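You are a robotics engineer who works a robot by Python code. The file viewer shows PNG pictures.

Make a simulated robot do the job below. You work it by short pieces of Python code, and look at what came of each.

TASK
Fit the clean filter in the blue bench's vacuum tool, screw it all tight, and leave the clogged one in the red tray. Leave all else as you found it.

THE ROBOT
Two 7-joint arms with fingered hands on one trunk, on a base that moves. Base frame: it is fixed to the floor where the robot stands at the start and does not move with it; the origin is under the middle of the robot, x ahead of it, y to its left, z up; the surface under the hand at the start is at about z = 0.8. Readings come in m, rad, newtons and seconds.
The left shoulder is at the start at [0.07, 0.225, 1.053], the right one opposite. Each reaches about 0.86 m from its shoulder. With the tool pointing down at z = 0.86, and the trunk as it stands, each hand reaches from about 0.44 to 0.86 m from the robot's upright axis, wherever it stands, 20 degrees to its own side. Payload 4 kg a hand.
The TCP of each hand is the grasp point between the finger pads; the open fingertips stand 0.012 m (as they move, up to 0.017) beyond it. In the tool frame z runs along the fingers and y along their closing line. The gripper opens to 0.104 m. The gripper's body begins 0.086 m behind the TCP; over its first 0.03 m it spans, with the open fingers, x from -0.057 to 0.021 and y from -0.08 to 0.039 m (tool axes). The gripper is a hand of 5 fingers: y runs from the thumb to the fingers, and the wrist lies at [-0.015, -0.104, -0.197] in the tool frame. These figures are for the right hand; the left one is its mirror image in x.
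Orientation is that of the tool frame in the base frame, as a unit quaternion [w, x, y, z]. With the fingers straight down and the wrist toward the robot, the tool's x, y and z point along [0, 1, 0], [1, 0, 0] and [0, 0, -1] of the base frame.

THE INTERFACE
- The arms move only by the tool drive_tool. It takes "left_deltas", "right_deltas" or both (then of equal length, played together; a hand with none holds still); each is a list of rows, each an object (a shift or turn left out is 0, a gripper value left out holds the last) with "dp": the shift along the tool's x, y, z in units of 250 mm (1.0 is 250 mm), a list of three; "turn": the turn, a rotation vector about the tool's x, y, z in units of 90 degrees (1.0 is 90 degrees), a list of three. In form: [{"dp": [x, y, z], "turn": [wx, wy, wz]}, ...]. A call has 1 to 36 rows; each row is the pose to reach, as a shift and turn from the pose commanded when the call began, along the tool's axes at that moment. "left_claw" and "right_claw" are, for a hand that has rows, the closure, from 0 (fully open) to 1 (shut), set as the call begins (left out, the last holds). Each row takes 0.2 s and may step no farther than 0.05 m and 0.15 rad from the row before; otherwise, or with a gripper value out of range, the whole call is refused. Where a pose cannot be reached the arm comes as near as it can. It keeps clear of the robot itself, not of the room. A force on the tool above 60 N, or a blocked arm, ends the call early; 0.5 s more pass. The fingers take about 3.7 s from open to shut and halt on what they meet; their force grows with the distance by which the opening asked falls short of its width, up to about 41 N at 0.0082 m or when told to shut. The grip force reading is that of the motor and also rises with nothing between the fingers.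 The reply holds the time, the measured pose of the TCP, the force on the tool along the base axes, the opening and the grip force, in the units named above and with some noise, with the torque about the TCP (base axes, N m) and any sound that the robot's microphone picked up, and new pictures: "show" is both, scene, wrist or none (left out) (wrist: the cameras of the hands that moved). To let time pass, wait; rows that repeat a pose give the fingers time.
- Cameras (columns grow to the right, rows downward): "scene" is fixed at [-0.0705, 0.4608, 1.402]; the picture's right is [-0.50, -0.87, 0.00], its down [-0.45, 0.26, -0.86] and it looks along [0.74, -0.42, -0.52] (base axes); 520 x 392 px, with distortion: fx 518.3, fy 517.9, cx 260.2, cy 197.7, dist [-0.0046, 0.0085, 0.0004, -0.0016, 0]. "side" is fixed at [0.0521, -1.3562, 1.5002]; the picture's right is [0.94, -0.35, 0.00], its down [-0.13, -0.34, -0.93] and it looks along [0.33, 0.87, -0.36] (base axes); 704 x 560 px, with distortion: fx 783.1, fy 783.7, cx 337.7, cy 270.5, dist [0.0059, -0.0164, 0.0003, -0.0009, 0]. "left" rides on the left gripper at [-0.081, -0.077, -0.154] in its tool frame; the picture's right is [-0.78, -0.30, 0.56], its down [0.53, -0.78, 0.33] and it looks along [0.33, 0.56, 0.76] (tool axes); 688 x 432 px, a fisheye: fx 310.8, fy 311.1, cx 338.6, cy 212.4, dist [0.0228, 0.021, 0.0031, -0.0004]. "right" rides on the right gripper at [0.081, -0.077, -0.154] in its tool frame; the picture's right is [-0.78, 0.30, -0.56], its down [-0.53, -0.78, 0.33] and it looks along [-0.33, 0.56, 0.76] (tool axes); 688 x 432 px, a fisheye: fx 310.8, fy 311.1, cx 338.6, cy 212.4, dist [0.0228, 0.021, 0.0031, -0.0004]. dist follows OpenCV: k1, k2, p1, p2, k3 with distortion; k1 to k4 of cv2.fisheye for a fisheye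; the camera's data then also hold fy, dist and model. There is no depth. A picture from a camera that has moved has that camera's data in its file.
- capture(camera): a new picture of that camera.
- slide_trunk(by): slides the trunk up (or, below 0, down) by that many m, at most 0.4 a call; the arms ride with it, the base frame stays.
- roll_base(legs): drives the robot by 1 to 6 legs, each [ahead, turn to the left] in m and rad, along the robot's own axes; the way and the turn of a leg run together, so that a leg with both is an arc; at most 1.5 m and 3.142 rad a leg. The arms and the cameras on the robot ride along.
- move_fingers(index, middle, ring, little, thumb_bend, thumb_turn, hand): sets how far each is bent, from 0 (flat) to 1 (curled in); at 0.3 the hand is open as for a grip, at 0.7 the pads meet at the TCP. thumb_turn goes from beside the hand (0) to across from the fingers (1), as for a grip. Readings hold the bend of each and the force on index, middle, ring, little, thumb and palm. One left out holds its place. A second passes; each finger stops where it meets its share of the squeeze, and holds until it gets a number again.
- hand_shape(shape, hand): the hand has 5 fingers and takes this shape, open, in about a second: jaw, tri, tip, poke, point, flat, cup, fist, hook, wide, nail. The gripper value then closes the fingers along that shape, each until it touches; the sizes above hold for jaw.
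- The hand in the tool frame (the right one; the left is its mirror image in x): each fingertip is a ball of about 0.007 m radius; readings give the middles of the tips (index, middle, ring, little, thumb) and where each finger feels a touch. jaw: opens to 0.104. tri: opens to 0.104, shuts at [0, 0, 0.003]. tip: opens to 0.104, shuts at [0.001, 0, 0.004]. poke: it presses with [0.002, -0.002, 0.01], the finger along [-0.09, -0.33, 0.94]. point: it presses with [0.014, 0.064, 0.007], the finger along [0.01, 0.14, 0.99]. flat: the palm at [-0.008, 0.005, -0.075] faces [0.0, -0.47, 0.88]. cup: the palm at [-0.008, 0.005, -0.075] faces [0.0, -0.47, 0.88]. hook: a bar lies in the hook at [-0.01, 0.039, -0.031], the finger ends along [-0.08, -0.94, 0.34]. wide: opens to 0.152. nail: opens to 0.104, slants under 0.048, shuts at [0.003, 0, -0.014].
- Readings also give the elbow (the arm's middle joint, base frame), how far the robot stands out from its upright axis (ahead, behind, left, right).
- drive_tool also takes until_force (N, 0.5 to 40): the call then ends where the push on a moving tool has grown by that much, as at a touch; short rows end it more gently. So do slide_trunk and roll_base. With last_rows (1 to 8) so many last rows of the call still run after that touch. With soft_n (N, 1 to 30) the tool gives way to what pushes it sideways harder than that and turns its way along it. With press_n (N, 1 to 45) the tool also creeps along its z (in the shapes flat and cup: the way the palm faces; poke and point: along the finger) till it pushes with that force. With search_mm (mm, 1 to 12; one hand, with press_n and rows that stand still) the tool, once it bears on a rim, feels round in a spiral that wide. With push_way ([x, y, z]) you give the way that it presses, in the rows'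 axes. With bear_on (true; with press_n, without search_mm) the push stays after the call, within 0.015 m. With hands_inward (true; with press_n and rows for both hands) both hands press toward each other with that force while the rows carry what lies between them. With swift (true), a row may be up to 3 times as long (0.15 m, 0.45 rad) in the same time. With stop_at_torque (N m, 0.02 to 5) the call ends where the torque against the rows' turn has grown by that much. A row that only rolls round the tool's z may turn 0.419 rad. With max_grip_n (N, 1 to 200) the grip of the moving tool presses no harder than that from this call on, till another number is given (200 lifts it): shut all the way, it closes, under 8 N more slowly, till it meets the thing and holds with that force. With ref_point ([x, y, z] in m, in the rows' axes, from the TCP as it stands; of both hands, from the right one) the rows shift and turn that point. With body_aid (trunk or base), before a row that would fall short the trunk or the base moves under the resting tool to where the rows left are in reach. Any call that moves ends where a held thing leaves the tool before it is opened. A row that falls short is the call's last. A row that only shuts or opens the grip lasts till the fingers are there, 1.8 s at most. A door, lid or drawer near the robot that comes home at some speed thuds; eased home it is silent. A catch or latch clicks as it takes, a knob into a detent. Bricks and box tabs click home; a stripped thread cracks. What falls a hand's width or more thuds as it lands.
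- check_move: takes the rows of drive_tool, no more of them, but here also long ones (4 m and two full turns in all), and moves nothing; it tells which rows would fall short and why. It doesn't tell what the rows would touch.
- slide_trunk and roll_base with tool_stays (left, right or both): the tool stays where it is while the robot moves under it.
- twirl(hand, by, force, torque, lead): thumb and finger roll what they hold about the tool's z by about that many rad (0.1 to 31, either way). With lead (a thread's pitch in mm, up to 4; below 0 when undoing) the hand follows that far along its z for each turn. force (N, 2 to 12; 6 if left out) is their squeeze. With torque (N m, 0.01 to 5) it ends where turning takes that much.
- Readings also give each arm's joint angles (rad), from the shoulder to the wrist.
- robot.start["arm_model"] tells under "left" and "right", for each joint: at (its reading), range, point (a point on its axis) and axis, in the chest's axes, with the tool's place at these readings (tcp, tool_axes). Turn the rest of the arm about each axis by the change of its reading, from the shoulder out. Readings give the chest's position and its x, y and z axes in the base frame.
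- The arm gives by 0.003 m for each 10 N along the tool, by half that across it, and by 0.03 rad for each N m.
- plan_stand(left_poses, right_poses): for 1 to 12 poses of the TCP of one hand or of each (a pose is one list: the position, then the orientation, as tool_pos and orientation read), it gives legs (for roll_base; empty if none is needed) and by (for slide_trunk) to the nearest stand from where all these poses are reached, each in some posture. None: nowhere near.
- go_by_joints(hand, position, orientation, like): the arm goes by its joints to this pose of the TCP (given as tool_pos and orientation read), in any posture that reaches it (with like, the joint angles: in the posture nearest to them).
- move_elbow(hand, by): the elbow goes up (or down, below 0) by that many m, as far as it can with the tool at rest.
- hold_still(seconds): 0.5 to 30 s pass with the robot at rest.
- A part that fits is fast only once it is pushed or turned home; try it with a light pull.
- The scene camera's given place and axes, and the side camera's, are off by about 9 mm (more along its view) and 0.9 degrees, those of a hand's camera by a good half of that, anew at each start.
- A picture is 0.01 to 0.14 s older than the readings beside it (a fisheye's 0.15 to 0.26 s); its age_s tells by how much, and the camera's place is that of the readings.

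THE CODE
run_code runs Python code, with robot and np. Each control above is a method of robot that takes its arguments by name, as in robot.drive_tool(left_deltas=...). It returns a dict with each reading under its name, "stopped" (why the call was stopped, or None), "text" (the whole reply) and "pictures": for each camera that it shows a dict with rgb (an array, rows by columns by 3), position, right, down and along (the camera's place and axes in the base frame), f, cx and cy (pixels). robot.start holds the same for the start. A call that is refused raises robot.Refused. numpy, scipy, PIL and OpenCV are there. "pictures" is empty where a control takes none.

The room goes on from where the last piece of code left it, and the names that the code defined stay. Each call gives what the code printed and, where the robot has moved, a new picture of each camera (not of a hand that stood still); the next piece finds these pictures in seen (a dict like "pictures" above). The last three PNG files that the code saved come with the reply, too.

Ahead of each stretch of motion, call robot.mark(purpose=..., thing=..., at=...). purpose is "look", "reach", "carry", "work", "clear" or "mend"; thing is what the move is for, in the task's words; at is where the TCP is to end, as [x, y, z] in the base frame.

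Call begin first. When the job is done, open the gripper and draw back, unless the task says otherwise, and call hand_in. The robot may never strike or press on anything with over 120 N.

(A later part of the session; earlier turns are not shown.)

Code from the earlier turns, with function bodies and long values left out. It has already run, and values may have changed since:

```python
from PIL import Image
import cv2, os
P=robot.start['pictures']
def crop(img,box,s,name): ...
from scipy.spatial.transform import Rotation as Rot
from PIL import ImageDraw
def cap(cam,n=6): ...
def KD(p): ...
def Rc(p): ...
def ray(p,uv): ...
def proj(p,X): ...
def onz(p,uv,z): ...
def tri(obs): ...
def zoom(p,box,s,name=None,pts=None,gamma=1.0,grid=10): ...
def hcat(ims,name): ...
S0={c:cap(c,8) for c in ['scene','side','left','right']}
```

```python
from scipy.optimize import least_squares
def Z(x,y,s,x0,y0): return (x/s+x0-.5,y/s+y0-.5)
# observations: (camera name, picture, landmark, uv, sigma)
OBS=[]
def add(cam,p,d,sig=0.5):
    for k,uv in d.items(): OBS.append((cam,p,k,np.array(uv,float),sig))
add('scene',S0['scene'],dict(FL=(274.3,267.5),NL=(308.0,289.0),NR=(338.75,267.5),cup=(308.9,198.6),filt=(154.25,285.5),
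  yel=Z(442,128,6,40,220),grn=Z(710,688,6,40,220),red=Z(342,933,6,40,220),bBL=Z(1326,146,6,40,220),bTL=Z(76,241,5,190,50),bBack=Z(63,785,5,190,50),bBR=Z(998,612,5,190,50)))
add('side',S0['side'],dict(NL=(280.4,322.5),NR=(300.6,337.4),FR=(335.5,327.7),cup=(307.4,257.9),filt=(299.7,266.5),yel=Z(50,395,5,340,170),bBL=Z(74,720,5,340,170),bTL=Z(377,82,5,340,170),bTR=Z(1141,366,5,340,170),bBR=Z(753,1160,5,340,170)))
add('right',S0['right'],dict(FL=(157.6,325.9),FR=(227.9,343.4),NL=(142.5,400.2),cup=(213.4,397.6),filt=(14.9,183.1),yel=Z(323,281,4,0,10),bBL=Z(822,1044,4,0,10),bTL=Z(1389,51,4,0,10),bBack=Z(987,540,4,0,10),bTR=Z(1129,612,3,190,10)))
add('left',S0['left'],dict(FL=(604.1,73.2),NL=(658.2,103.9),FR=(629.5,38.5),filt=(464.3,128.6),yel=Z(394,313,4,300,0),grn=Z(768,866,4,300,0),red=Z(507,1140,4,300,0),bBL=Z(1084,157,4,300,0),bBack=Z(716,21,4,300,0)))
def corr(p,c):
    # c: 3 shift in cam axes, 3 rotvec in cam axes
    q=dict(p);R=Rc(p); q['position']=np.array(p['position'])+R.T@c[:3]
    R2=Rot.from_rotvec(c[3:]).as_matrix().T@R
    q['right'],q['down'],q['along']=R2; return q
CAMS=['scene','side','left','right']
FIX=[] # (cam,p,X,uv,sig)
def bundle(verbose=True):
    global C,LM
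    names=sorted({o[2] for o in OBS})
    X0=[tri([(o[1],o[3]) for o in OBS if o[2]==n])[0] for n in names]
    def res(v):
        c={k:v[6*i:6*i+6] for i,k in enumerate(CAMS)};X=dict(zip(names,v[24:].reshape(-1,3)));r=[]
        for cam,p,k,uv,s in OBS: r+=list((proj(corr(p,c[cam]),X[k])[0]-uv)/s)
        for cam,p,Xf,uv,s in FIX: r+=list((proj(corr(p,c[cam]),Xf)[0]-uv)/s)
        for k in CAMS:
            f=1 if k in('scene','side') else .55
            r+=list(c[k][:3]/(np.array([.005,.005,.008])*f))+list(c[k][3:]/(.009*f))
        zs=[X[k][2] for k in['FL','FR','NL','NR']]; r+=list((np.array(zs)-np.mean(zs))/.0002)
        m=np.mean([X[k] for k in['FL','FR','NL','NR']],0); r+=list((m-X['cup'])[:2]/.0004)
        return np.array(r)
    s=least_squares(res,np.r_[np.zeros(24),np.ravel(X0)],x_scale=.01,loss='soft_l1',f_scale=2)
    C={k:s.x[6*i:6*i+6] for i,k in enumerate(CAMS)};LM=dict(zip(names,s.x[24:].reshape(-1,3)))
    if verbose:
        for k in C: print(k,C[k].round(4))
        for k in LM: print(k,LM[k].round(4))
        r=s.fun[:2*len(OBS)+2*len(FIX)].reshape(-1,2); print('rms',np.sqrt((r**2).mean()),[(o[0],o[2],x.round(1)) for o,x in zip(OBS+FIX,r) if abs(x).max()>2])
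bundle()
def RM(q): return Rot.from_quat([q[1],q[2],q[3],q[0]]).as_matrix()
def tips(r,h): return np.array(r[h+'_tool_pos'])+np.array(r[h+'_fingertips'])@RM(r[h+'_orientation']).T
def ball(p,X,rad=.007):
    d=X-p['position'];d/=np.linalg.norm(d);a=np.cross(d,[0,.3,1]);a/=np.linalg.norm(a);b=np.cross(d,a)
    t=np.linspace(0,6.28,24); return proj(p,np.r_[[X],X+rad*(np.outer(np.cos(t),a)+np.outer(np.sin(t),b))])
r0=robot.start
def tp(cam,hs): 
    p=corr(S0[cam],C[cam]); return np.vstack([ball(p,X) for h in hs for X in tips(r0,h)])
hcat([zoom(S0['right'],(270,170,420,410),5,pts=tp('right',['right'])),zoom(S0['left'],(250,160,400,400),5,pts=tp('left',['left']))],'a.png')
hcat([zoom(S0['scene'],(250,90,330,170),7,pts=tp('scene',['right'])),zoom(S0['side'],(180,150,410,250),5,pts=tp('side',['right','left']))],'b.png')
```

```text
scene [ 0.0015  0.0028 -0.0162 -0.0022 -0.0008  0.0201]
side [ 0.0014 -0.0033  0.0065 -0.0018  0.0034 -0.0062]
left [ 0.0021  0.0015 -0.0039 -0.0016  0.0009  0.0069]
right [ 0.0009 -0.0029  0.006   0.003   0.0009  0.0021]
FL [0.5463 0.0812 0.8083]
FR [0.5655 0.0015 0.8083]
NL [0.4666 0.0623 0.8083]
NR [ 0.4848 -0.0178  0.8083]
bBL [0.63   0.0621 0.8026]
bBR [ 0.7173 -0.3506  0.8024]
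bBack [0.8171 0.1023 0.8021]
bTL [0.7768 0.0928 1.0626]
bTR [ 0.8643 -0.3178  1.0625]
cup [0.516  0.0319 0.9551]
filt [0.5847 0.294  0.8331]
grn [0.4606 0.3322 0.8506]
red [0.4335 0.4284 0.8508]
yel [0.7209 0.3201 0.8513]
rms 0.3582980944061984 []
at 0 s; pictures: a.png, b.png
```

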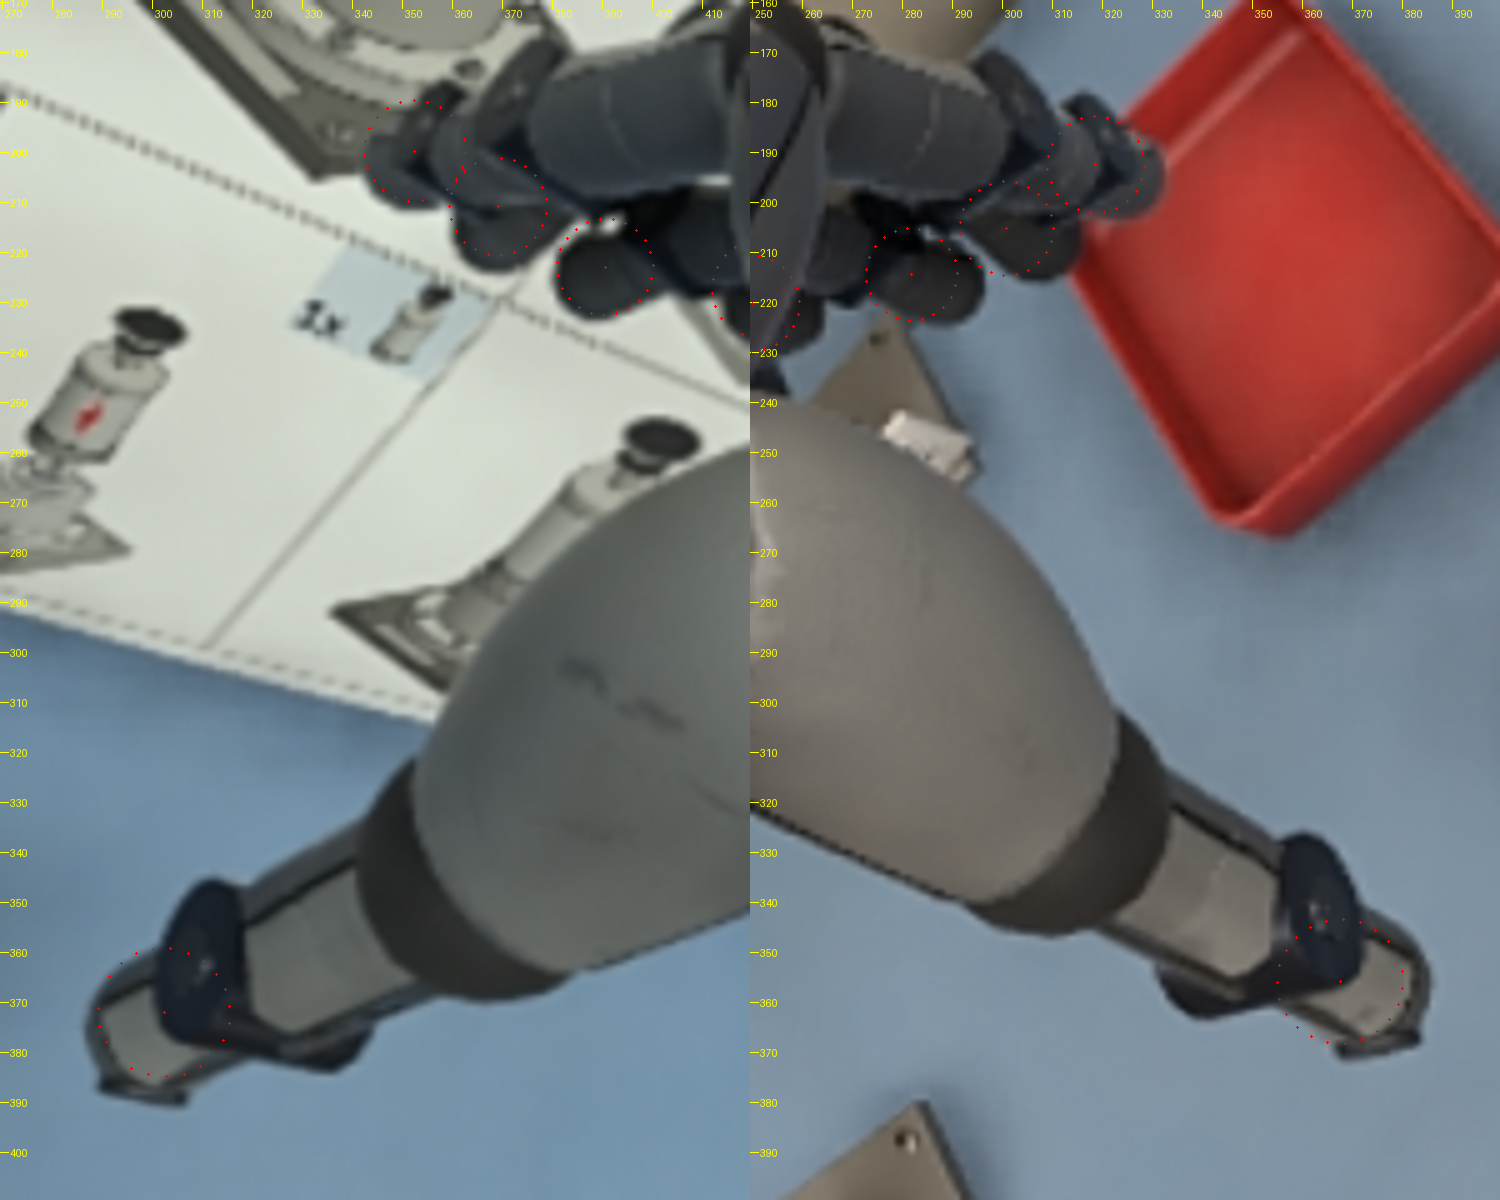

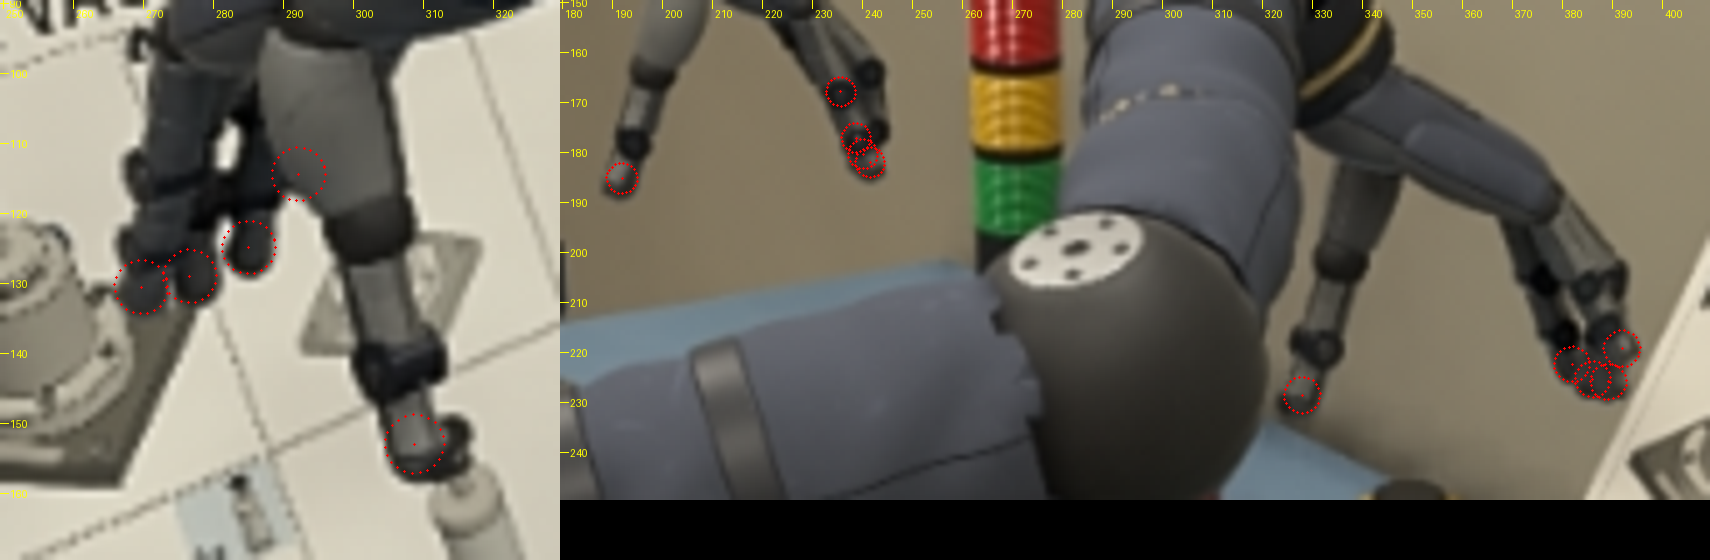

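```python
def read(n=10):
    L=[robot.capture(camera='scene') for i in range(n)]
    r=dict(L[-1])
    for k,v in r.items():
        if k in('pictures','text','stopped'): continue
        try: r[k]=np.mean([np.array(l[k],float) for l in L],0)
        except Exception: pass
    return r
r0=read(20); print(r0.keys()); 
for h in['left','right']: print(r0[h+'_tool_pos'],r0[h+'_orientation'],r0[h+'_fingertips'])
TR=tips(r0,'right');TL=tips(r0,'left')
FIX=[('right',S0['right'],TR[0],np.array(Z(412,160,5,270,170)),.8),('right',S0['right'],TR[1],np.array(Z(497,223,5,270,170)),.6),('right',S0['right'],TR[2],np.array(Z(601,272,5,270,170)),.6),('right',S0['right'],TR[4],np.array(Z(154,1025,5,270,170)),1.5),
('left',S0['left'],TL[0],np.array(Z(366,172,5,250,160)),.8),('left',S0['left'],TL[1],np.array(Z(284,232,5,250,160)),.6),('left',S0['left'],TL[2],np.array(Z(188,277,5,250,160)),.6),('left',S0['left'],TL[4],np.array(Z(613,985,5,250,160)),1.5),
('scene',S0['scene'],TR[0],np.array(Z(141,290,7,250,90)),.5),('scene',S0['scene'],TR[1],np.array(Z(191,278,7,250,90)),.5),('scene',S0['scene'],TR[2],np.array(Z(249,249,7,250,90)),.5),('scene',S0['scene'],TR[4],np.array(Z(416,450,7,250,90)),.7),
('side',S0['side'],TL[4],np.array(Z(59,181,5,180,150)),.6),('side',S0['side'],TR[4],np.array(Z(740,398,5,180,150)),.6)]
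bundle()
def circ(c,z,r,n=40):
    t=np.linspace(0,2*np.pi,n,endpoint=False); return np.c_[c[0]+r*np.cos(t),c[1]+r*np.sin(t),np.full(n,z)]
def cc(cam,p): return corr(p,C[cam])
AX=LM['cup'][:2].copy()
def zr(p,uv,ax=None):
    ax=AX if ax is None else ax
    o,d=ray(p,uv); t=((ax-o[:2])@d[:2])/(d[:2]@d[:2]); X=o+t*d; return round(X[2],4),round(np.linalg.norm(X[:2]-ax),4)
ps=cc('scene',S0['scene']);pd=cc('side',S0['side'])
for n,a,b in [('cup',(302,118),(488,114)),('bellow',(329,176),(456,174)),('stem',(359,232),(424,232)),('captop',(280,254),(499,250)),('capbot',(280,292),(497,288)),('nut',(328,345),(446,345)),('filttop',(330,378),(440,376)),('ringtop',(273,470),(492,468)),('bodytop',(262,535),(503,533)),('bodybot',(260,640),(498,640)),('flange',(202,640),(552,640))]:
    print(n,zr(ps,Z(*a,8,260,185)),zr(ps,Z(*b,8,260,185)))
for n,a,b in [('cup',(1012,120),(1190,120)),('bellow',(1041,182),(1161,182)),('captop',(995,264),(1204,264)),('capbot',(995,302),(1204,302)),('nut',(1043,350),(1158,350)),('filttop',(1047,392),(1153,392)),('ringtop',(997,503),(1207,503)),('bodytop',(986,570),(1220,570))]:
    print(n,zr(pd,Z(a[0]-760,a[1],9,270,245)),zr(pd,Z(b[0]-760,b[1],9,270,245)))
pl=cc('left',S0['left'])
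for uv in[(218,622),(412,845),(180,1062),(45,830)]: print(onz(pl,Z(*uv,4,300,0),.825))
```

```text
dict_keys(['stopped', 'text', 'taken', 'pictures'])
Traceback (most recent call last):
  File "code5", line 11, in <module>
    for h in['left','right']: print(r0[h+'_tool_pos'],r0[h+'_orientation'],r0[h+'_fingertips'])
                                    ~~^^^^^^^^^^^^^^^
KeyError: 'left_tool_pos'
at 0 s; pictures: none, as the robot has not moved
```

```python
r0=dict(robot.start)
nom=(np.array(r0['right_fingertips'])+np.array(r0['left_fingertips'])*[-1,1,1])/2
r0['right_fingertips']=nom; r0['left_fingertips']=nom*[-1,1,1]
for h in ['left','right']:
    R=RM(r0[h+'_orientation']); p=robot.start['pictures'][h]
    print(R.T@(p['position']-r0[h+'_tool_pos']), (Rc(p)@R).round(4), S0[h]['position']-p['position'])
    print([robot.capture(camera=h)['pictures'][h]['position'] for i in range(4)])
TR=tips(r0,'right');TL=tips(r0,'left')
FIX=[('right',S0['right'],TR[0],np.array(Z(412,160,5,270,170)),.8),('right',S0['right'],TR[1],np.array(Z(497,223,5,270,170)),.6),('right',S0['right'],TR[2],np.array(Z(601,272,5,270,170)),.6),('right',S0['right'],TR[4],np.array(Z(154,1025,5,270,170)),1.5),
('left',S0['left'],TL[0],np.array(Z(366,172,5,250,160)),.8),('left',S0['left'],TL[1],np.array(Z(284,232,5,250,160)),.6),('left',S0['left'],TL[2],np.array(Z(188,277,5,250,160)),.6),('left',S0['left'],TL[4],np.array(Z(613,985,5,250,160)),1.5),
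('scene',S0['scene'],TR[0],np.array(Z(141,290,7,250,90)),.5),('scene',S0['scene'],TR[1],np.array(Z(191,278,7,250,90)),.5),('scene',S0['scene'],TR[2],np.array(Z(249,249,7,250,90)),.5),('scene',S0['scene'],TR[4],np.array(Z(416,450,7,250,90)),.7),
('side',S0['side'],TL[4],np.array(Z(59,181,5,180,150)),.6),('side',S0['side'],TR[4],np.array(Z(740,398,5,180,150)),.6)]
bundle()
def circ(c,z,r,n=40):
    t=np.linspace(0,2*np.pi,n,endpoint=False); return np.c_[c[0]+r*np.cos(t),c[1]+r*np.sin(t),np.full(n,z)]
def cc(cam,p): return corr(p,C[cam])
AX=LM['cup'][:2].copy()
def zr(p,uv,ax=None):
    ax=AX if ax is None else ax
    o,d=ray(p,uv); t=((ax-o[:2])@d[:2])/(d[:2]@d[:2]); X=o+t*d; return round(float(X[2]),4),round(float(np.linalg.norm(X[:2]-ax)),4)
ps=cc('scene',S0['scene']);pd=cc('side',S0['side'])
for n,a,b in [('cup',(302,118),(488,114)),('bellow',(329,176),(456,174)),('stem',(359,232),(424,232)),('captop',(280,254),(499,250)),('capbot',(280,292),(497,288)),('nut',(328,345),(446,345)),('filttop',(330,378),(440,376)),('ringtop',(273,470),(492,468)),('bodytop',(262,535),(503,533)),('bodybot',(260,640),(498,640)),('flange',(202,640),(552,640))]:
    print(n,zr(ps,Z(*a,8,260,185)),zr(ps,Z(*b,8,260,185)))
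for n,a,b in [('cup',(1012,120),(1190,120)),('bellow',(1041,182),(1161,182)),('captop',(995,264),(1204,264)),('capbot',(995,302),(1204,302)),('nut',(1043,350),(1158,350)),('filttop',(1047,392),(1153,392)),('ringtop',(997,503),(1207,503)),('bodytop',(986,570),(1220,570))]:
    print(n,zr(pd,Z(a[0]-760,a[1],9,270,245)),zr(pd,Z(b[0]-760,b[1],9,270,245)))
pl=cc('left',S0['left'])
for uv in[(218,622),(412,845),(180,1062),(45,830)]: print(onz(pl,Z(*uv,4,300,0),.825))
```

```text
[-0.0824     -0.07833448 -0.15347902] [[-0.7766 -0.2943  0.557 ]
 [ 0.5345 -0.7759  0.3354]
 [ 0.3335  0.5581  0.7598]] [ 5.55111512e-17 -5.55111512e-17  0.00000000e+00]
[array([0.3492, 0.3556, 1.1684]), array([0.3492, 0.3556, 1.1684]), array([0.3492, 0.3556, 1.1684]), array([0.3492, 0.3556, 1.1684])]
[ 0.0815     -0.07803901 -0.15507986] [[-0.7765  0.2935 -0.5576]
 [-0.5337 -0.7768  0.3343]
 [-0.3351  0.5572  0.7598]] [0.00000000e+00 1.38777878e-17 0.00000000e+00]
[array([0.5329, 0.0915, 1.176 ]), array([0.5329, 0.0915, 1.176 ]), array([0.5329, 0.0915, 1.176 ]), array([0.5329, 0.0915, 1.176 ])]
scene [ 0.0003  0.0016 -0.0195 -0.0029 -0.0007  0.0238]
side [-0.0006 -0.002   0.0027 -0.0006  0.0052 -0.0049]
left [-0.0009  0.0007 -0.0053 -0.0028 -0.0009  0.0101]
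right [ 0.0016 -0.0047  0.0055  0.0022  0.0002  0.0044]
FL [0.5476 0.0823 0.808 ]
FR [0.5667 0.0022 0.808 ]
NL [0.4674 0.0634 0.808 ]
NR [ 0.4855 -0.017   0.808 ]
bBL [0.6315 0.063  0.8023]
bBR [ 0.718  -0.3511  0.8015]
bBack [0.8196 0.103  0.8018]
bTL [0.7786 0.093  1.0636]
bTR [ 0.8657 -0.3188  1.0627]
cup [0.5169 0.0326 0.9554]
filt [0.5865 0.2959 0.8334]
grn [0.4618 0.3344 0.8512]
red [0.4344 0.4312 0.8521]
yel [0.7234 0.3218 0.8517]
rms 0.42030655599275607 []
cup (0.9536, 0.0192) (0.9561, 0.0196)
bellow (0.9393, 0.0132) (0.9409, 0.0135)
stem (0.9253, 0.0065) (0.9259, 0.0073)
captop (0.9193, 0.0233) (0.9224, 0.0233)
capbot (0.9095, 0.0232) (0.9126, 0.0233)
nut (0.8958, 0.0126) (0.8969, 0.0129)
filttop (0.887, 0.012) (0.8887, 0.0119)
ringtop (0.8619, 0.0241) (0.8649, 0.0241)
bodytop (0.8439, 0.0263) (0.8473, 0.0273)
bodybot (0.814, 0.0264) (0.8171, 0.0274)
flange (0.8142, 0.0396) (0.8186, 0.0395)
cup (0.9558, 0.0194) (0.9555, 0.0199)
bellow (0.941, 0.0131) (0.9408, 0.0135)
captop (0.9217, 0.0236) (0.9212, 0.0229)
capbot (0.9125, 0.0237) (0.9121, 0.0229)
nut (0.9008, 0.0131) (0.9005, 0.0126)
filttop (0.8906, 0.0123) (0.8903, 0.0114)
ringtop (0.8637, 0.0239) (0.8632, 0.0235)
bodytop (0.8472, 0.0266) (0.8466, 0.0264)
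[0.6718633  0.44836537 0.825     ]
[0.54224932 0.42317489 0.825     ]
[0.52059328 0.52841917 0.825     ]
[0.63891927 0.54972241 0.825     ]
at 0 s; pictures: none, as the robot has not moved
```

```python
R0=np.array([[0,1,0],[1,0,0],[0,0,-1.]]).T
def Ry(psi): return Rot.from_euler('z',psi,degrees=True).as_matrix()@R0
def Q(R): q=Rot.from_matrix(R).as_quat(); return [q[3],q[0],q[1],q[2]]
def yaw(R): return np.degrees(np.arctan2(R[1,1],R[0,1]))
CMD={'right':(np.array([0.610,0.010,1.0215]),R0.copy()),'left':(np.array([0.4264,0.4368,1.0142]),R0.copy())}
def rows(h,poses,base=None):
    p0,Rb=base or CMD[h]
    return [{'dp':(Rb.T@(np.array(p)-p0)/.25).tolist(),'turn':(Rot.from_matrix(Rb.T@R).as_rotvec()/(np.pi/2)).tolist()} for p,R in poses]
G=np.r_[AX,0.916]
for seq in ([0,-15,-30,-45,-60,-75,-90],[0,30,60,75,90,105,120,135,150,165]):
    r=robot.check_move(right_deltas=rows('right',[(G,Ry(a)) for a in seq])); print(seq,r['text'])
print(r.keys())
G2=np.r_[AX,0.88]
for seq in ([0,-15,-30,-45,-60,-75,-90,-105,-120],):
    r=robot.check_move(left_deltas=rows('left',[(np.array([0.517,0.2,0.88]),Ry(a)) for a in seq])); print(seq,r['text'])
AM=robot.start['arm_model']
def fk(h,q,chest=np.array([0,0,1.0527])):
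    m=AM[h];R=np.eye(3);t=np.zeros(3);pts=[]
    for i in range(7):
        a=np.array(m['axis'][i]);p=np.array(m['point'][i]);pts.append(R@p+t+chest)
        Ri=Rot.from_rotvec(a/np.linalg.norm(a)*(q[i]-m['at'][i])).as_matrix()
        t=t+R@(p-Ri@p);R=R@Ri
    return R@np.array(m['tcp'])+t+chest,R@np.array(m['tool_axes']).T,np.array(pts)
def ik(h,p,R,q0,chest=np.array([0,0,1.0527])):
    lo,hi=np.array(AM[h]['range']).T
    def f(q):
        a,b,_=fk(h,q,chest); return np.r_[a-p,.2*Rot.from_matrix(R.T@b).as_rotvec(),.002*(q-q0)]
    s=least_squares(f,np.clip(q0,lo+.031,hi-.031),bounds=(lo+.03,hi-.03)); return s.x,np.linalg.norm(s.fun[:6])
for seq in ([0,-15,-30,-45,-60,-75,-90],[0,30,60,75,90,105,120,135,150,165]):
    q=np.array(AM['right']['at'])
    for a in seq:
        q,e=ik('right',G,Ry(a),q); print(a,q.round(2),round(e,4),fk('right',q)[2][3].round(2))
```

```text
[0, -15, -30, -45, -60, -75, -90] every row is in reach
right fingertips at the last pose, as now bent (base frame): [[0.523, -0.026, 0.913], [0.506, -0.027, 0.912], [0.489, -0.027, 0.916], [0.474, -0.025, 0.935], [0.517, 0.091, 0.914]]
[0, 30, 60, 75, 90, 105, 120, 135, 150, 165] right hand would fall short: row 4, 5, 6, 7, 8, 9, 10 (row 4: joint 7 at its end (1 is at the shoulder); short by 0.0 m and 0.175 rad; another posture of the arm reaches the last pose; with body_aid the robot looks for a place from which the rows are in reach)
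right fingertips at the last pose, as now bent (base frame): [[0.46, 0.042, 0.913], [0.463, 0.058, 0.912], [0.468, 0.075, 0.916], [0.473, 0.089, 0.935], [0.574, 0.017, 0.914]]
dict_keys(['stopped', 'text', 'right hand would fall short', 'right fingertips at the last pose, as now bent (base frame)', 'pictures'])
[0, -15, -30, -45, -60, -75, -90, -105, -120] every row is in reach
left fingertips at the last pose, as now bent (base frame): [[0.483, 0.153, 0.876], [0.497, 0.143, 0.875], [0.511, 0.134, 0.879], [0.526, 0.129, 0.898], [0.547, 0.251, 0.877]]
0 [ 1.67  0.26 -1.49  1.82 -2.1   1.63 -1.62] 0.0 [ 0.39 -0.29  1.09]
-15 [ 1.68  0.18 -1.5   1.75 -2.08  1.79 -1.39] 0.0 [ 0.4  -0.26  1.09]
-30 [ 1.68  0.1  -1.5   1.66 -2.05  1.93 -1.18] 0.0 [ 0.4  -0.24  1.09]
-45 [ 1.75  0.02 -1.59  1.54 -1.9   1.98 -0.95] 0.0 [ 0.39 -0.21  1.11]
-60 [ 1.84 -0.05 -1.7   1.4  -1.7   1.98 -0.74] 0.0 [ 0.39 -0.19  1.14]
-75 [ 1.9  -0.13 -1.81  1.25 -1.5   1.98 -0.56] 0.0 [ 0.38 -0.16  1.15]
-90 [ 1.94 -0.2  -1.93  1.1  -1.29  1.98 -0.42] 0.0 [ 0.37 -0.14  1.16]
0 [ 1.67  0.26 -1.49  1.82 -2.1   1.63 -1.62] 0.0 [ 0.39 -0.29  1.09]
30 [ 1.62  0.4  -1.44  1.85 -2.01  1.32 -2.17] 0.0 [ 0.38 -0.34  1.07]
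60 [ 1.53  0.45 -1.33  1.75 -1.73  1.17 -2.88] 0.0 [ 0.38 -0.35  1.05]
75 [ 1.75  0.47 -1.61  1.79 -1.57  0.93 -2.97] 0.0321 [ 0.37 -0.36  1.11]
90 [ 1.97  0.45 -1.9   1.89 -1.57  0.65 -2.97] 0.074 [ 0.35 -0.35  1.17]
105 [ 2.26  0.09 -2.54  1.44 -2.83 -0.86 -1.69] 0.0239 [ 0.33 -0.24  1.25]
120 [ 2.2   0.05 -2.54  1.31 -2.83 -1.08 -1.86] 0.0323 [ 0.35 -0.23  1.23]
135 [ 2.14 -0.   -2.54  1.17 -2.83 -1.29 -2.03] 0.045 [ 0.36 -0.21  1.22]
150 [ 2.08 -0.06 -2.54  1.03 -2.83 -1.49 -2.17] 0.0615 [ 0.36 -0.19  1.2 ]
165 [ 2.02 -0.12 -2.54  0.87 -2.83 -1.69 -2.3 ] 0.0814 [ 0.37 -0.17  1.18]
at 0 s; pictures: scene, side
```

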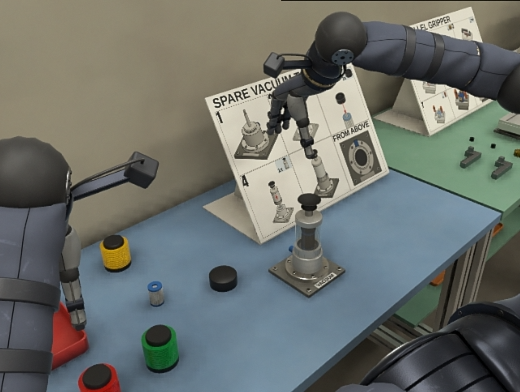

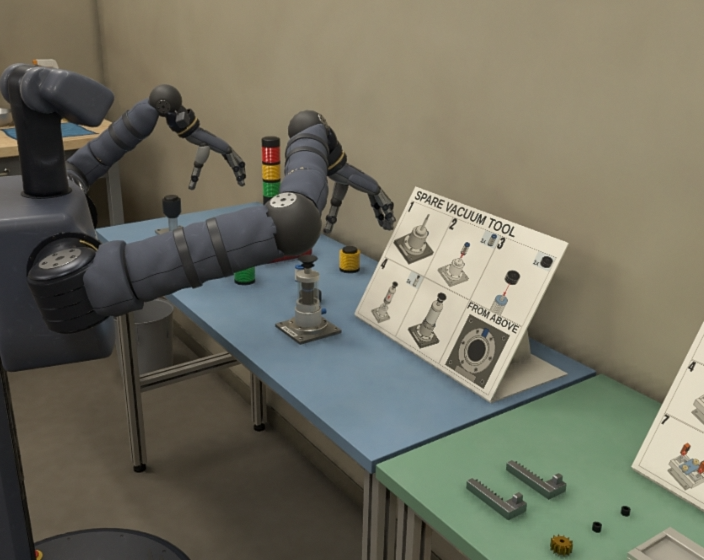

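```python
from scipy.interpolate import PchipInterpolator
LAST={}
def rep(r,h):
    R=RM(r[h+'_orientation'])
    print('t',r['time'],'stop',r['stopped'],'| pos',r[h+'_tool_pos'],'yaw %.1f'%yaw(R),'zax',R[:2,2].round(3),'F',r[h+'_force'],'T',r[h+'_torque'],'gap',r[h+'_finger_gap'],'grip',r[h+'_grasp_force'],'ff',r[h+'_finger forces'])
    for k in r:
        if k not in robot.start: print('   ',k,':',r[k])
def drive(h,poses,claw=None,quiet=False,**kw):
    a={h+'_deltas':rows(h,poses)}
    if claw is not None:a[h+'_claw']=float(claw)
    r=robot.drive_tool(**a,**kw); LAST['r']=r
    if r['stopped'] or any(k in kw for k in('press_n','soft_n')): CMD[h]=(np.array(r[h+'_tool_pos']),RM(r[h+'_orientation']))
    else: CMD[h]=(np.array(poses[-1][0],float),poses[-1][1])
    if not quiet: rep(r,h)
    return r
def path(h,wps,Rend=None,step=.035,astep=.13,n=None,rot_span=(0,1)):
    p0,Ra=CMD[h]; Rend=Ra if Rend is None else Rend
    W=np.array([p0]+[np.array(w,float) for w in wps]); s=np.r_[0,np.cumsum(np.linalg.norm(np.diff(W,axis=0),axis=1)+1e-7)]
    f=PchipInterpolator(s/s[-1],W); rv=Rot.from_matrix(Ra.T@Rend).as_rotvec()
    N=n or 2
    while True:
        t=np.arange(0,N+1)/N; u=.5*t+.5*(3*t**2-2*t**3); ur=np.clip((u-rot_span[0])/(rot_span[1]-rot_span[0]),0,1)
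        Pp=f(u)
        if np.linalg.norm(np.diff(Pp,axis=0),axis=1).max()<=step and np.diff(ur).max()*np.linalg.norm(rv)<=astep: break
        N+=1
    return [(Pp[i],Ra@Rot.from_rotvec(rv*ur[i]).as_matrix()) for i in range(1,N+1)]
def cl(gap): return 1-gap/.104
robot.mark(purpose='reach',thing="vacuum tool's bowl",at=[AX[0],AX[1],0.918])
r=robot.hand_shape(shape='tri',hand='right'); print(r['text'])
r=drive('right',path('right',[[.55,.026,1.012],[AX[0],AX[1],.985]],Ry(-60)),claw=cl(.072))
print(r['right_fingertips'],r['right_bend'],r['right_joint angles'])
```

```text
time: 0.9
left_tool_pos: [0.427, 0.438, 1.0148]
left_orientation: [-0.001, 0.707, 0.707, -0.001]
left_force: [-1.0, -0.3, -0.7]
left_torque: [0.0, 0.03, -0.01]
left_finger_gap: 0.1035
left_grasp_force: 0.0
left_shape: jaw
left_bend: [0.3, 0.3, 0.3, 0.3, 0.3, 0.97]
left_finger forces: [0.1, 0.0, 0.0, 0.0, 0.0, 0.1]
left_fingertips: [[-0.0062, 0.0583, 0.0034], [0.0117, 0.0593, 0.0039], [0.028, 0.0601, 0.0], [0.0434, 0.057, -0.0196], [-0.0006, -0.0593, 0.0025]]
left_joint angles: [0.291, 1.424, 0.37, 2.023, 1.452, -1.642, 0.394]
left_elbow: [0.0976, 0.5545, 1.0186]
right_tool_pos: [0.6104, 0.0099, 1.0207]
right_orientation: [0.0, 0.707, 0.707, 0.0]
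right_force: [-0.7, 1.4, 0.7]
right_torque: [0.02, 0.0, 0.0]
right_finger_gap: 0.1023
right_grasp_force: 0.0
right_shape: tri
right_bend: [0.31, 0.3, 0.92, 0.92, 0.3, 0.97]
right_finger forces: [0.0, 0.1, 0.0, 0.0, 0.1, 0.0]
right_fingertips: [[0.0081, 0.0584, 0.0036], [-0.0091, 0.0593, 0.0034], [-0.0238, -0.0066, -0.05], [-0.0362, -0.0092, -0.0554], [-0.0001, -0.059, 0.0015]]
right_joint angles: [1.82, 0.225, -1.405, 1.398, -1.963, 1.574, -2.0]
right_elbow: [0.3865, -0.2761, 1.1346]
trunk travel left (down, up): [-0.548, 0.392]
robot x, y, heading: [0.0019, -0.0025, 0.003]
stands out: [0.687, 0.27, 0.621, 0.348]
chest position: [-0.0006, -0.0003, 1.0527]
chest axes: [[1.0, 0.0, -0.0001], [0.0, 1.0, -0.0002], [0.0001, 0.0002, 1.0]]
t 3.3 stop None | pos [0.5173, 0.0342, 0.9844] yaw -60.0 zax [0.006 0.002] F [0.1, -0.4, -0.1] T [0.03, -0.01, -0.02] gap 0.0732 grip 0.0 ff [0.1, 0.0, 0.0, 0.0, 0.1, 0.0]
    right joints allow a turn about the tool's z of : [0.698, -2.094]
[[0.0084, 0.0435, 0.0037], [-0.0088, 0.043, 0.0039], [-0.0252, -0.0066, -0.0556], [-0.0368, -0.0072, -0.0618], [0.0001, -0.0443, 0.0032]] [0.42, 0.42, 0.95, 0.96, 0.42, 0.99] [2.025, -0.066, -1.731, 1.34, -1.546, 1.969, -0.819]
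at 3 s; pictures: scene, right, side
```

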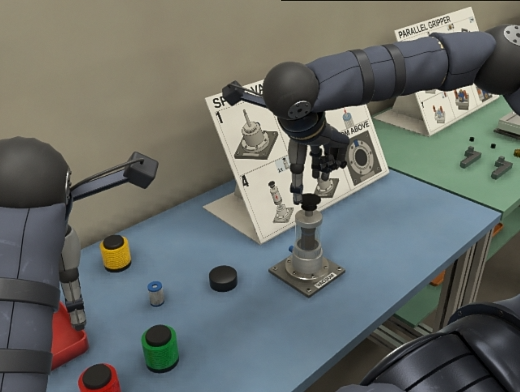

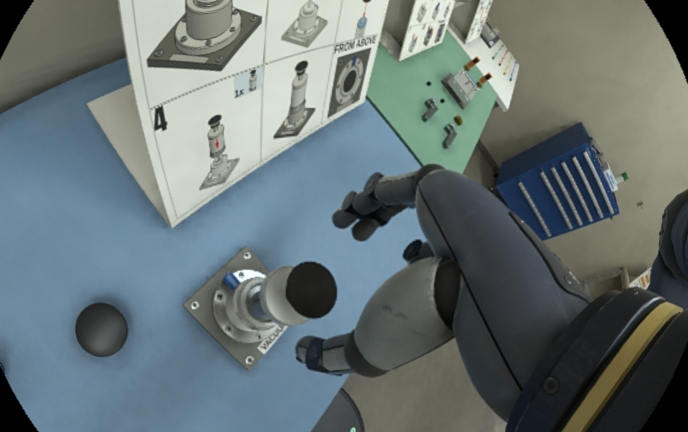

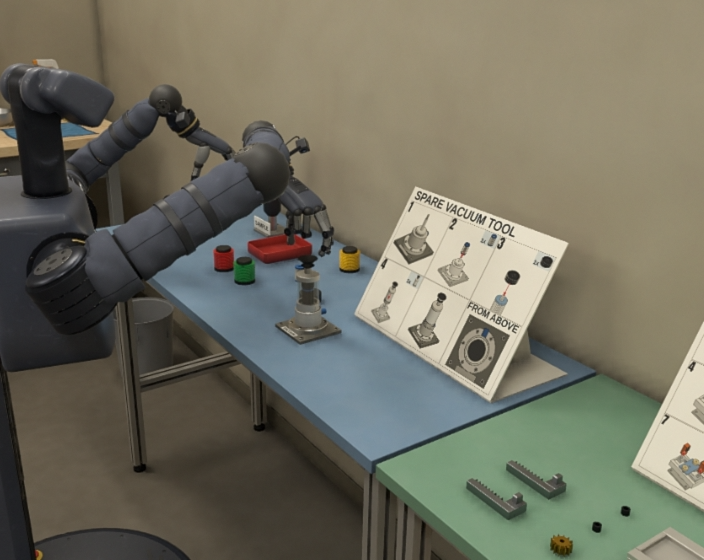

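```python
S1={c:cap(c,4) for c in['right','scene','side']}; r1=r
p=cc('right',S1['right'])
pts=np.vstack([proj(p,circ(AX,.9554,.0195)),proj(p,circ(AX,.921,.0233)),proj(p,[LM[k] for k in['FL','FR','NL','NR','cup','bBL','bBack']])]+[ball(p,X) for X in tips(r,'right')])
zoom(S1['right'],(160,190,440,390),5,'a.png',pts=pts)
zoom(S1['right'],(70,0,400,240),4,'b.png',pts=proj(p,[LM[k] for k in['bBL','bBack','bBR']]))
hcat([zoom(S1[c],b,7,pts=np.vstack([ball(cc(c,S1[c]),X) for X in tips(r,'right')])) for c,b in[('scene',(270,130,360,240)),('side',(265,190,350,300))]],'c.png')
```

```text
at 3 s; pictures: a.png, b.png, c.png
```

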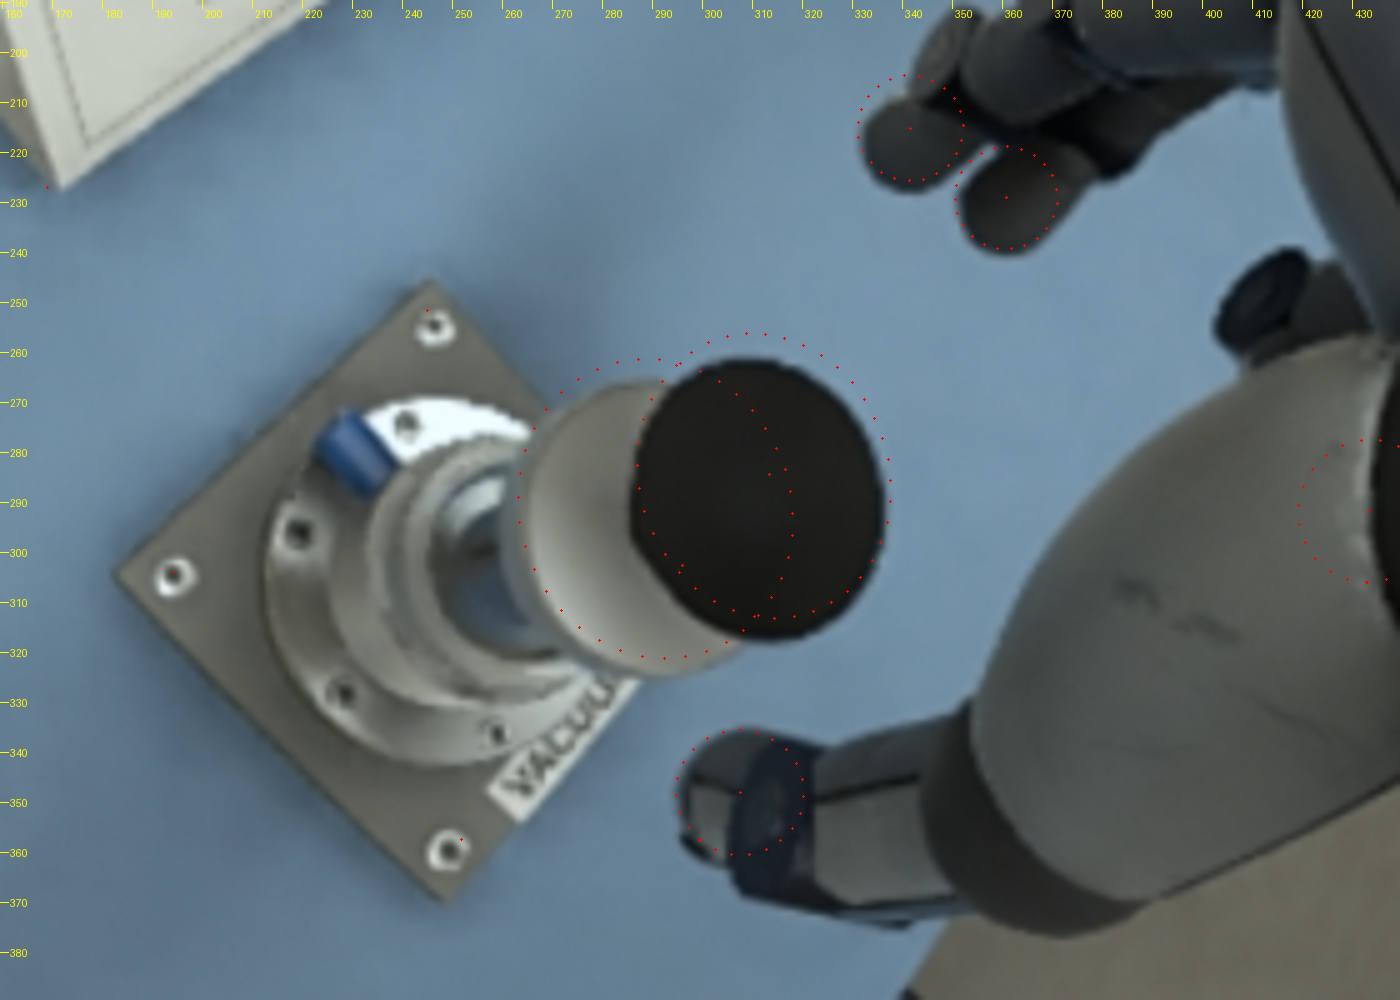

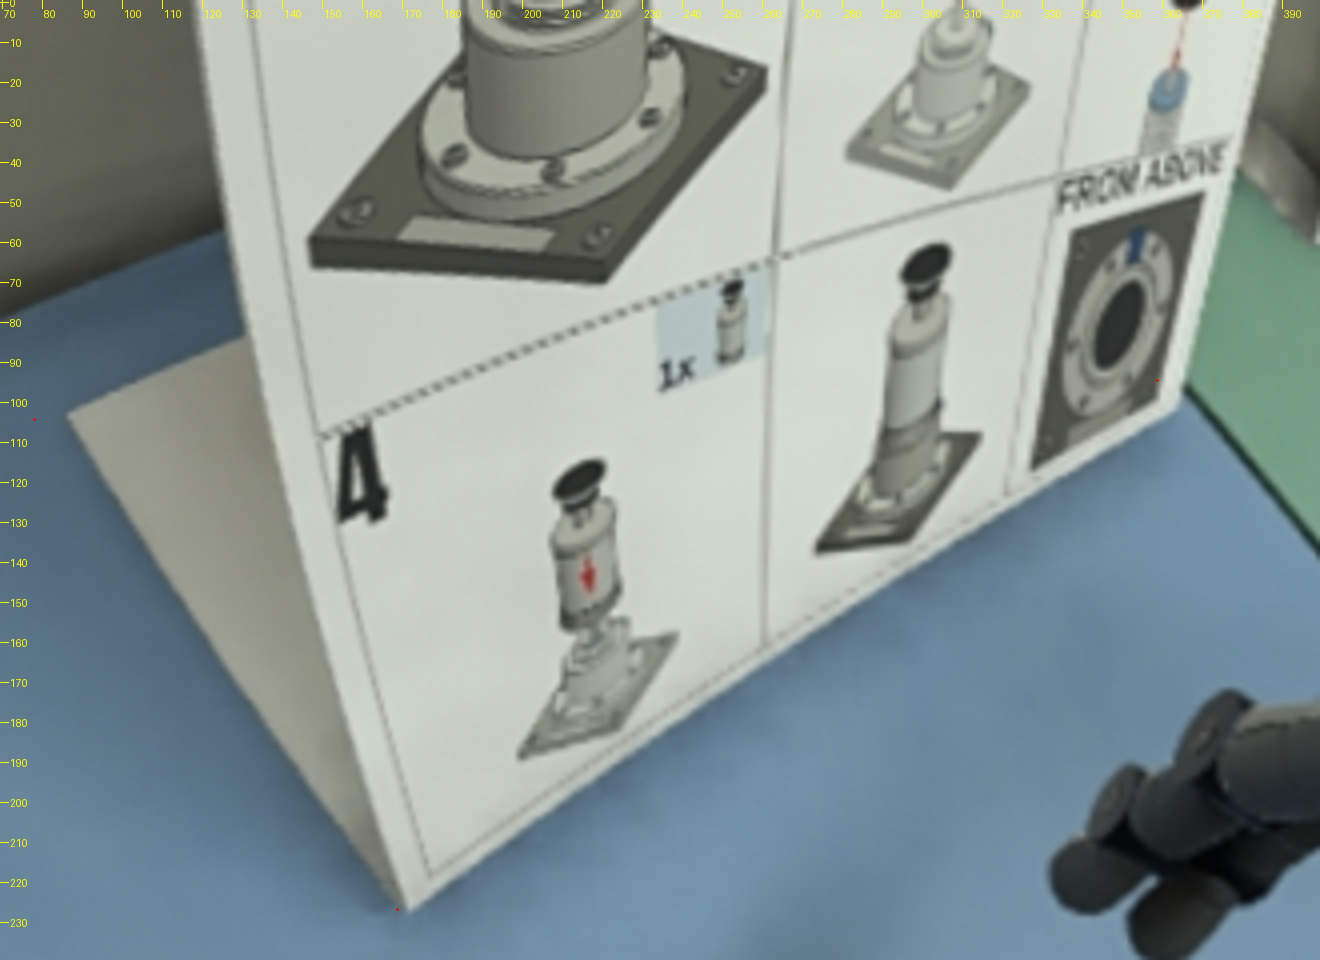

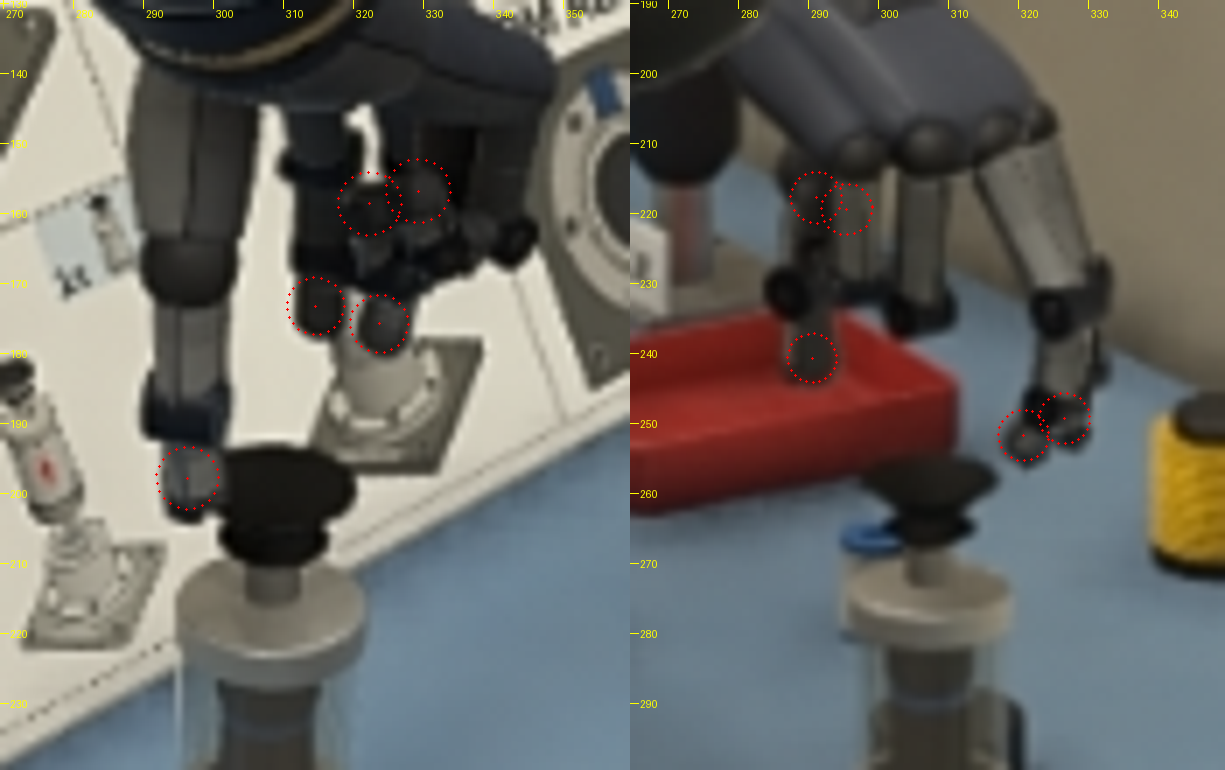

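```python
add('right',S1['right'],dict(FL=Z(174,577,5,160,190),FR=Z(435,326,5,160,190),NL=Z(449,850,5,160,190),cup=Z(763,500,5,160,190),bBL=Z(408,912,4,70,0),bBack=Z(67,414,4,70,0),bBR=Z(1180,405,4,70,0)))
T1=tips(r1,'right')
FIX+=[('right',S1['right'],T1[0],np.array(Z(910,141,5,160,190)),1.),('right',S1['right'],T1[1],np.array(Z(1008,204,5,160,190)),1.),('right',S1['right'],T1[4],np.array(Z(742,796,5,160,190)),1.5),
('scene',S1['scene'],T1[0],np.array(Z(317,311,7,270,130)),.5),('scene',S1['scene'],T1[1],np.array(Z(381,327,7,270,130)),.5),('side',S1['side'],T1[1],np.array(Z(1026-630,440,7,265,190)),.5),('side',S1['side'],T1[4],np.array(Z(813-630,361,7,265,190)),.6)]
bundle()
print(S1['right']['position'],Rc(S1['right'])@RM(r1['right_orientation']),RM(r1['right_orientation']).T@(S1['right']['position']-r1['right_tool_pos']))
```

```text
scene [-0.0057  0.0035 -0.0189 -0.0005  0.0056  0.0244]
side [-0.0014  0.0003  0.0105  0.0015  0.0047 -0.0038]
left [-0.001   0.0018 -0.0045  0.0016 -0.001   0.0114]
right [ 0.0026 -0.0052  0.0048  0.0029 -0.0057  0.002 ]
FL [0.5468 0.0835 0.8094]
FR [0.5651 0.0037 0.8094]
NL [0.4666 0.0652 0.8093]
NR [ 0.4845 -0.0157  0.8094]
bBL [0.6302 0.0635 0.8042]
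bBR [ 0.7116 -0.3525  0.8051]
bBack [0.8212 0.1006 0.8013]
bTL [0.7767 0.094  1.0647]
bTR [ 0.8648 -0.3145  1.0618]
cup [0.516  0.0342 0.9554]
filt [0.5849 0.2964 0.8359]
grn [0.4619 0.3351 0.8522]
red [0.4351 0.4317 0.8525]
yel [0.7207 0.3218 0.8545]
rms 1.5981676120815305 [('scene', 'bBR', array([3. , 0.2])), ('right', 'NL', array([-2.1, -1.1])), ('right', 'cup', array([-4.8,  0.3])), ('right', 'bBack', array([6.5, 2.3])), ('right', 'FR', array([-0.6, -2.8])), ('right', 'NL', array([ 5.3, -0.9])), ('right', 'cup', array([ 1.5, -4.4])), ('right', 'bBack', array([-9.2,  0.9])), ('right', 'bBR', array([-1.5, -8.4])), ('right', array([ 0.66990005, -0.01815   ,  1.02063197]), array([0.7, 2. ]))]
[0.547  0.1413 1.1395] [[-0.77618087  0.29720368 -0.5560459 ]
 [-0.53479694 -0.77751295  0.33099908]
 [-0.33390256  0.55429134  0.76244005]] [ 0.08019295 -0.07763595 -0.15475872]
at 3 s; pictures: none, as the robot has not moved
```

```python
OBS[:]=[o for o in OBS if o[1] is not S1['right']]
FIX[:]=[o for o in FIX if o[1] is not S1['scene'] and o[1] is not S1['side']]
r=robot.hand_shape(shape='jaw',hand='right'); rep(r,'right')
S2={c:cap(c,4) for c in['right','scene','side']}; r2=r
p=cc('right',S2['right']); print(S2['right']['position'],S2['right']['age_s'])
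bundle(False); p=cc('right',S2['right'])
pts=np.vstack([proj(p,circ(AX,.9554,.0195)),proj(p,circ(AX,.921,.0233)),proj(p,[LM[k] for k in['FL','FR','NL','NR','cup','bBL','bBack']])]+[ball(p,X) for X in tips(r,'right')])
zoom(S2['right'],(160,190,440,390),5,'a.png',pts=pts)
zoom(S2['right'],(70,0,400,240),4,'b.png',pts=proj(p,[LM[k] for k in['bBL','bBack','bBR']]))
hcat([zoom(S2[c],b,7,pts=np.vstack([ball(cc(c,S2[c]),X) for X in tips(r,'right')])) for c,b in[('scene',(270,130,360,240)),('side',(265,190,350,300))]],'c.png')
```

```text
t 4.2 stop None | pos [0.5174, 0.0341, 0.9846] yaw -59.8 zax [0.002 0.001] F [-0.1, 0.4, 0.0] T [0.04, -0.02, 0.02] gap 0.0946 grip 0.2 ff [0.1, 0.1, 0.0, 0.0, 0.0, 0.0]
[0.5471 0.1413 1.1396] 0.227
at 4 s; pictures: scene, right, side, a.png, b.png, c.png
```

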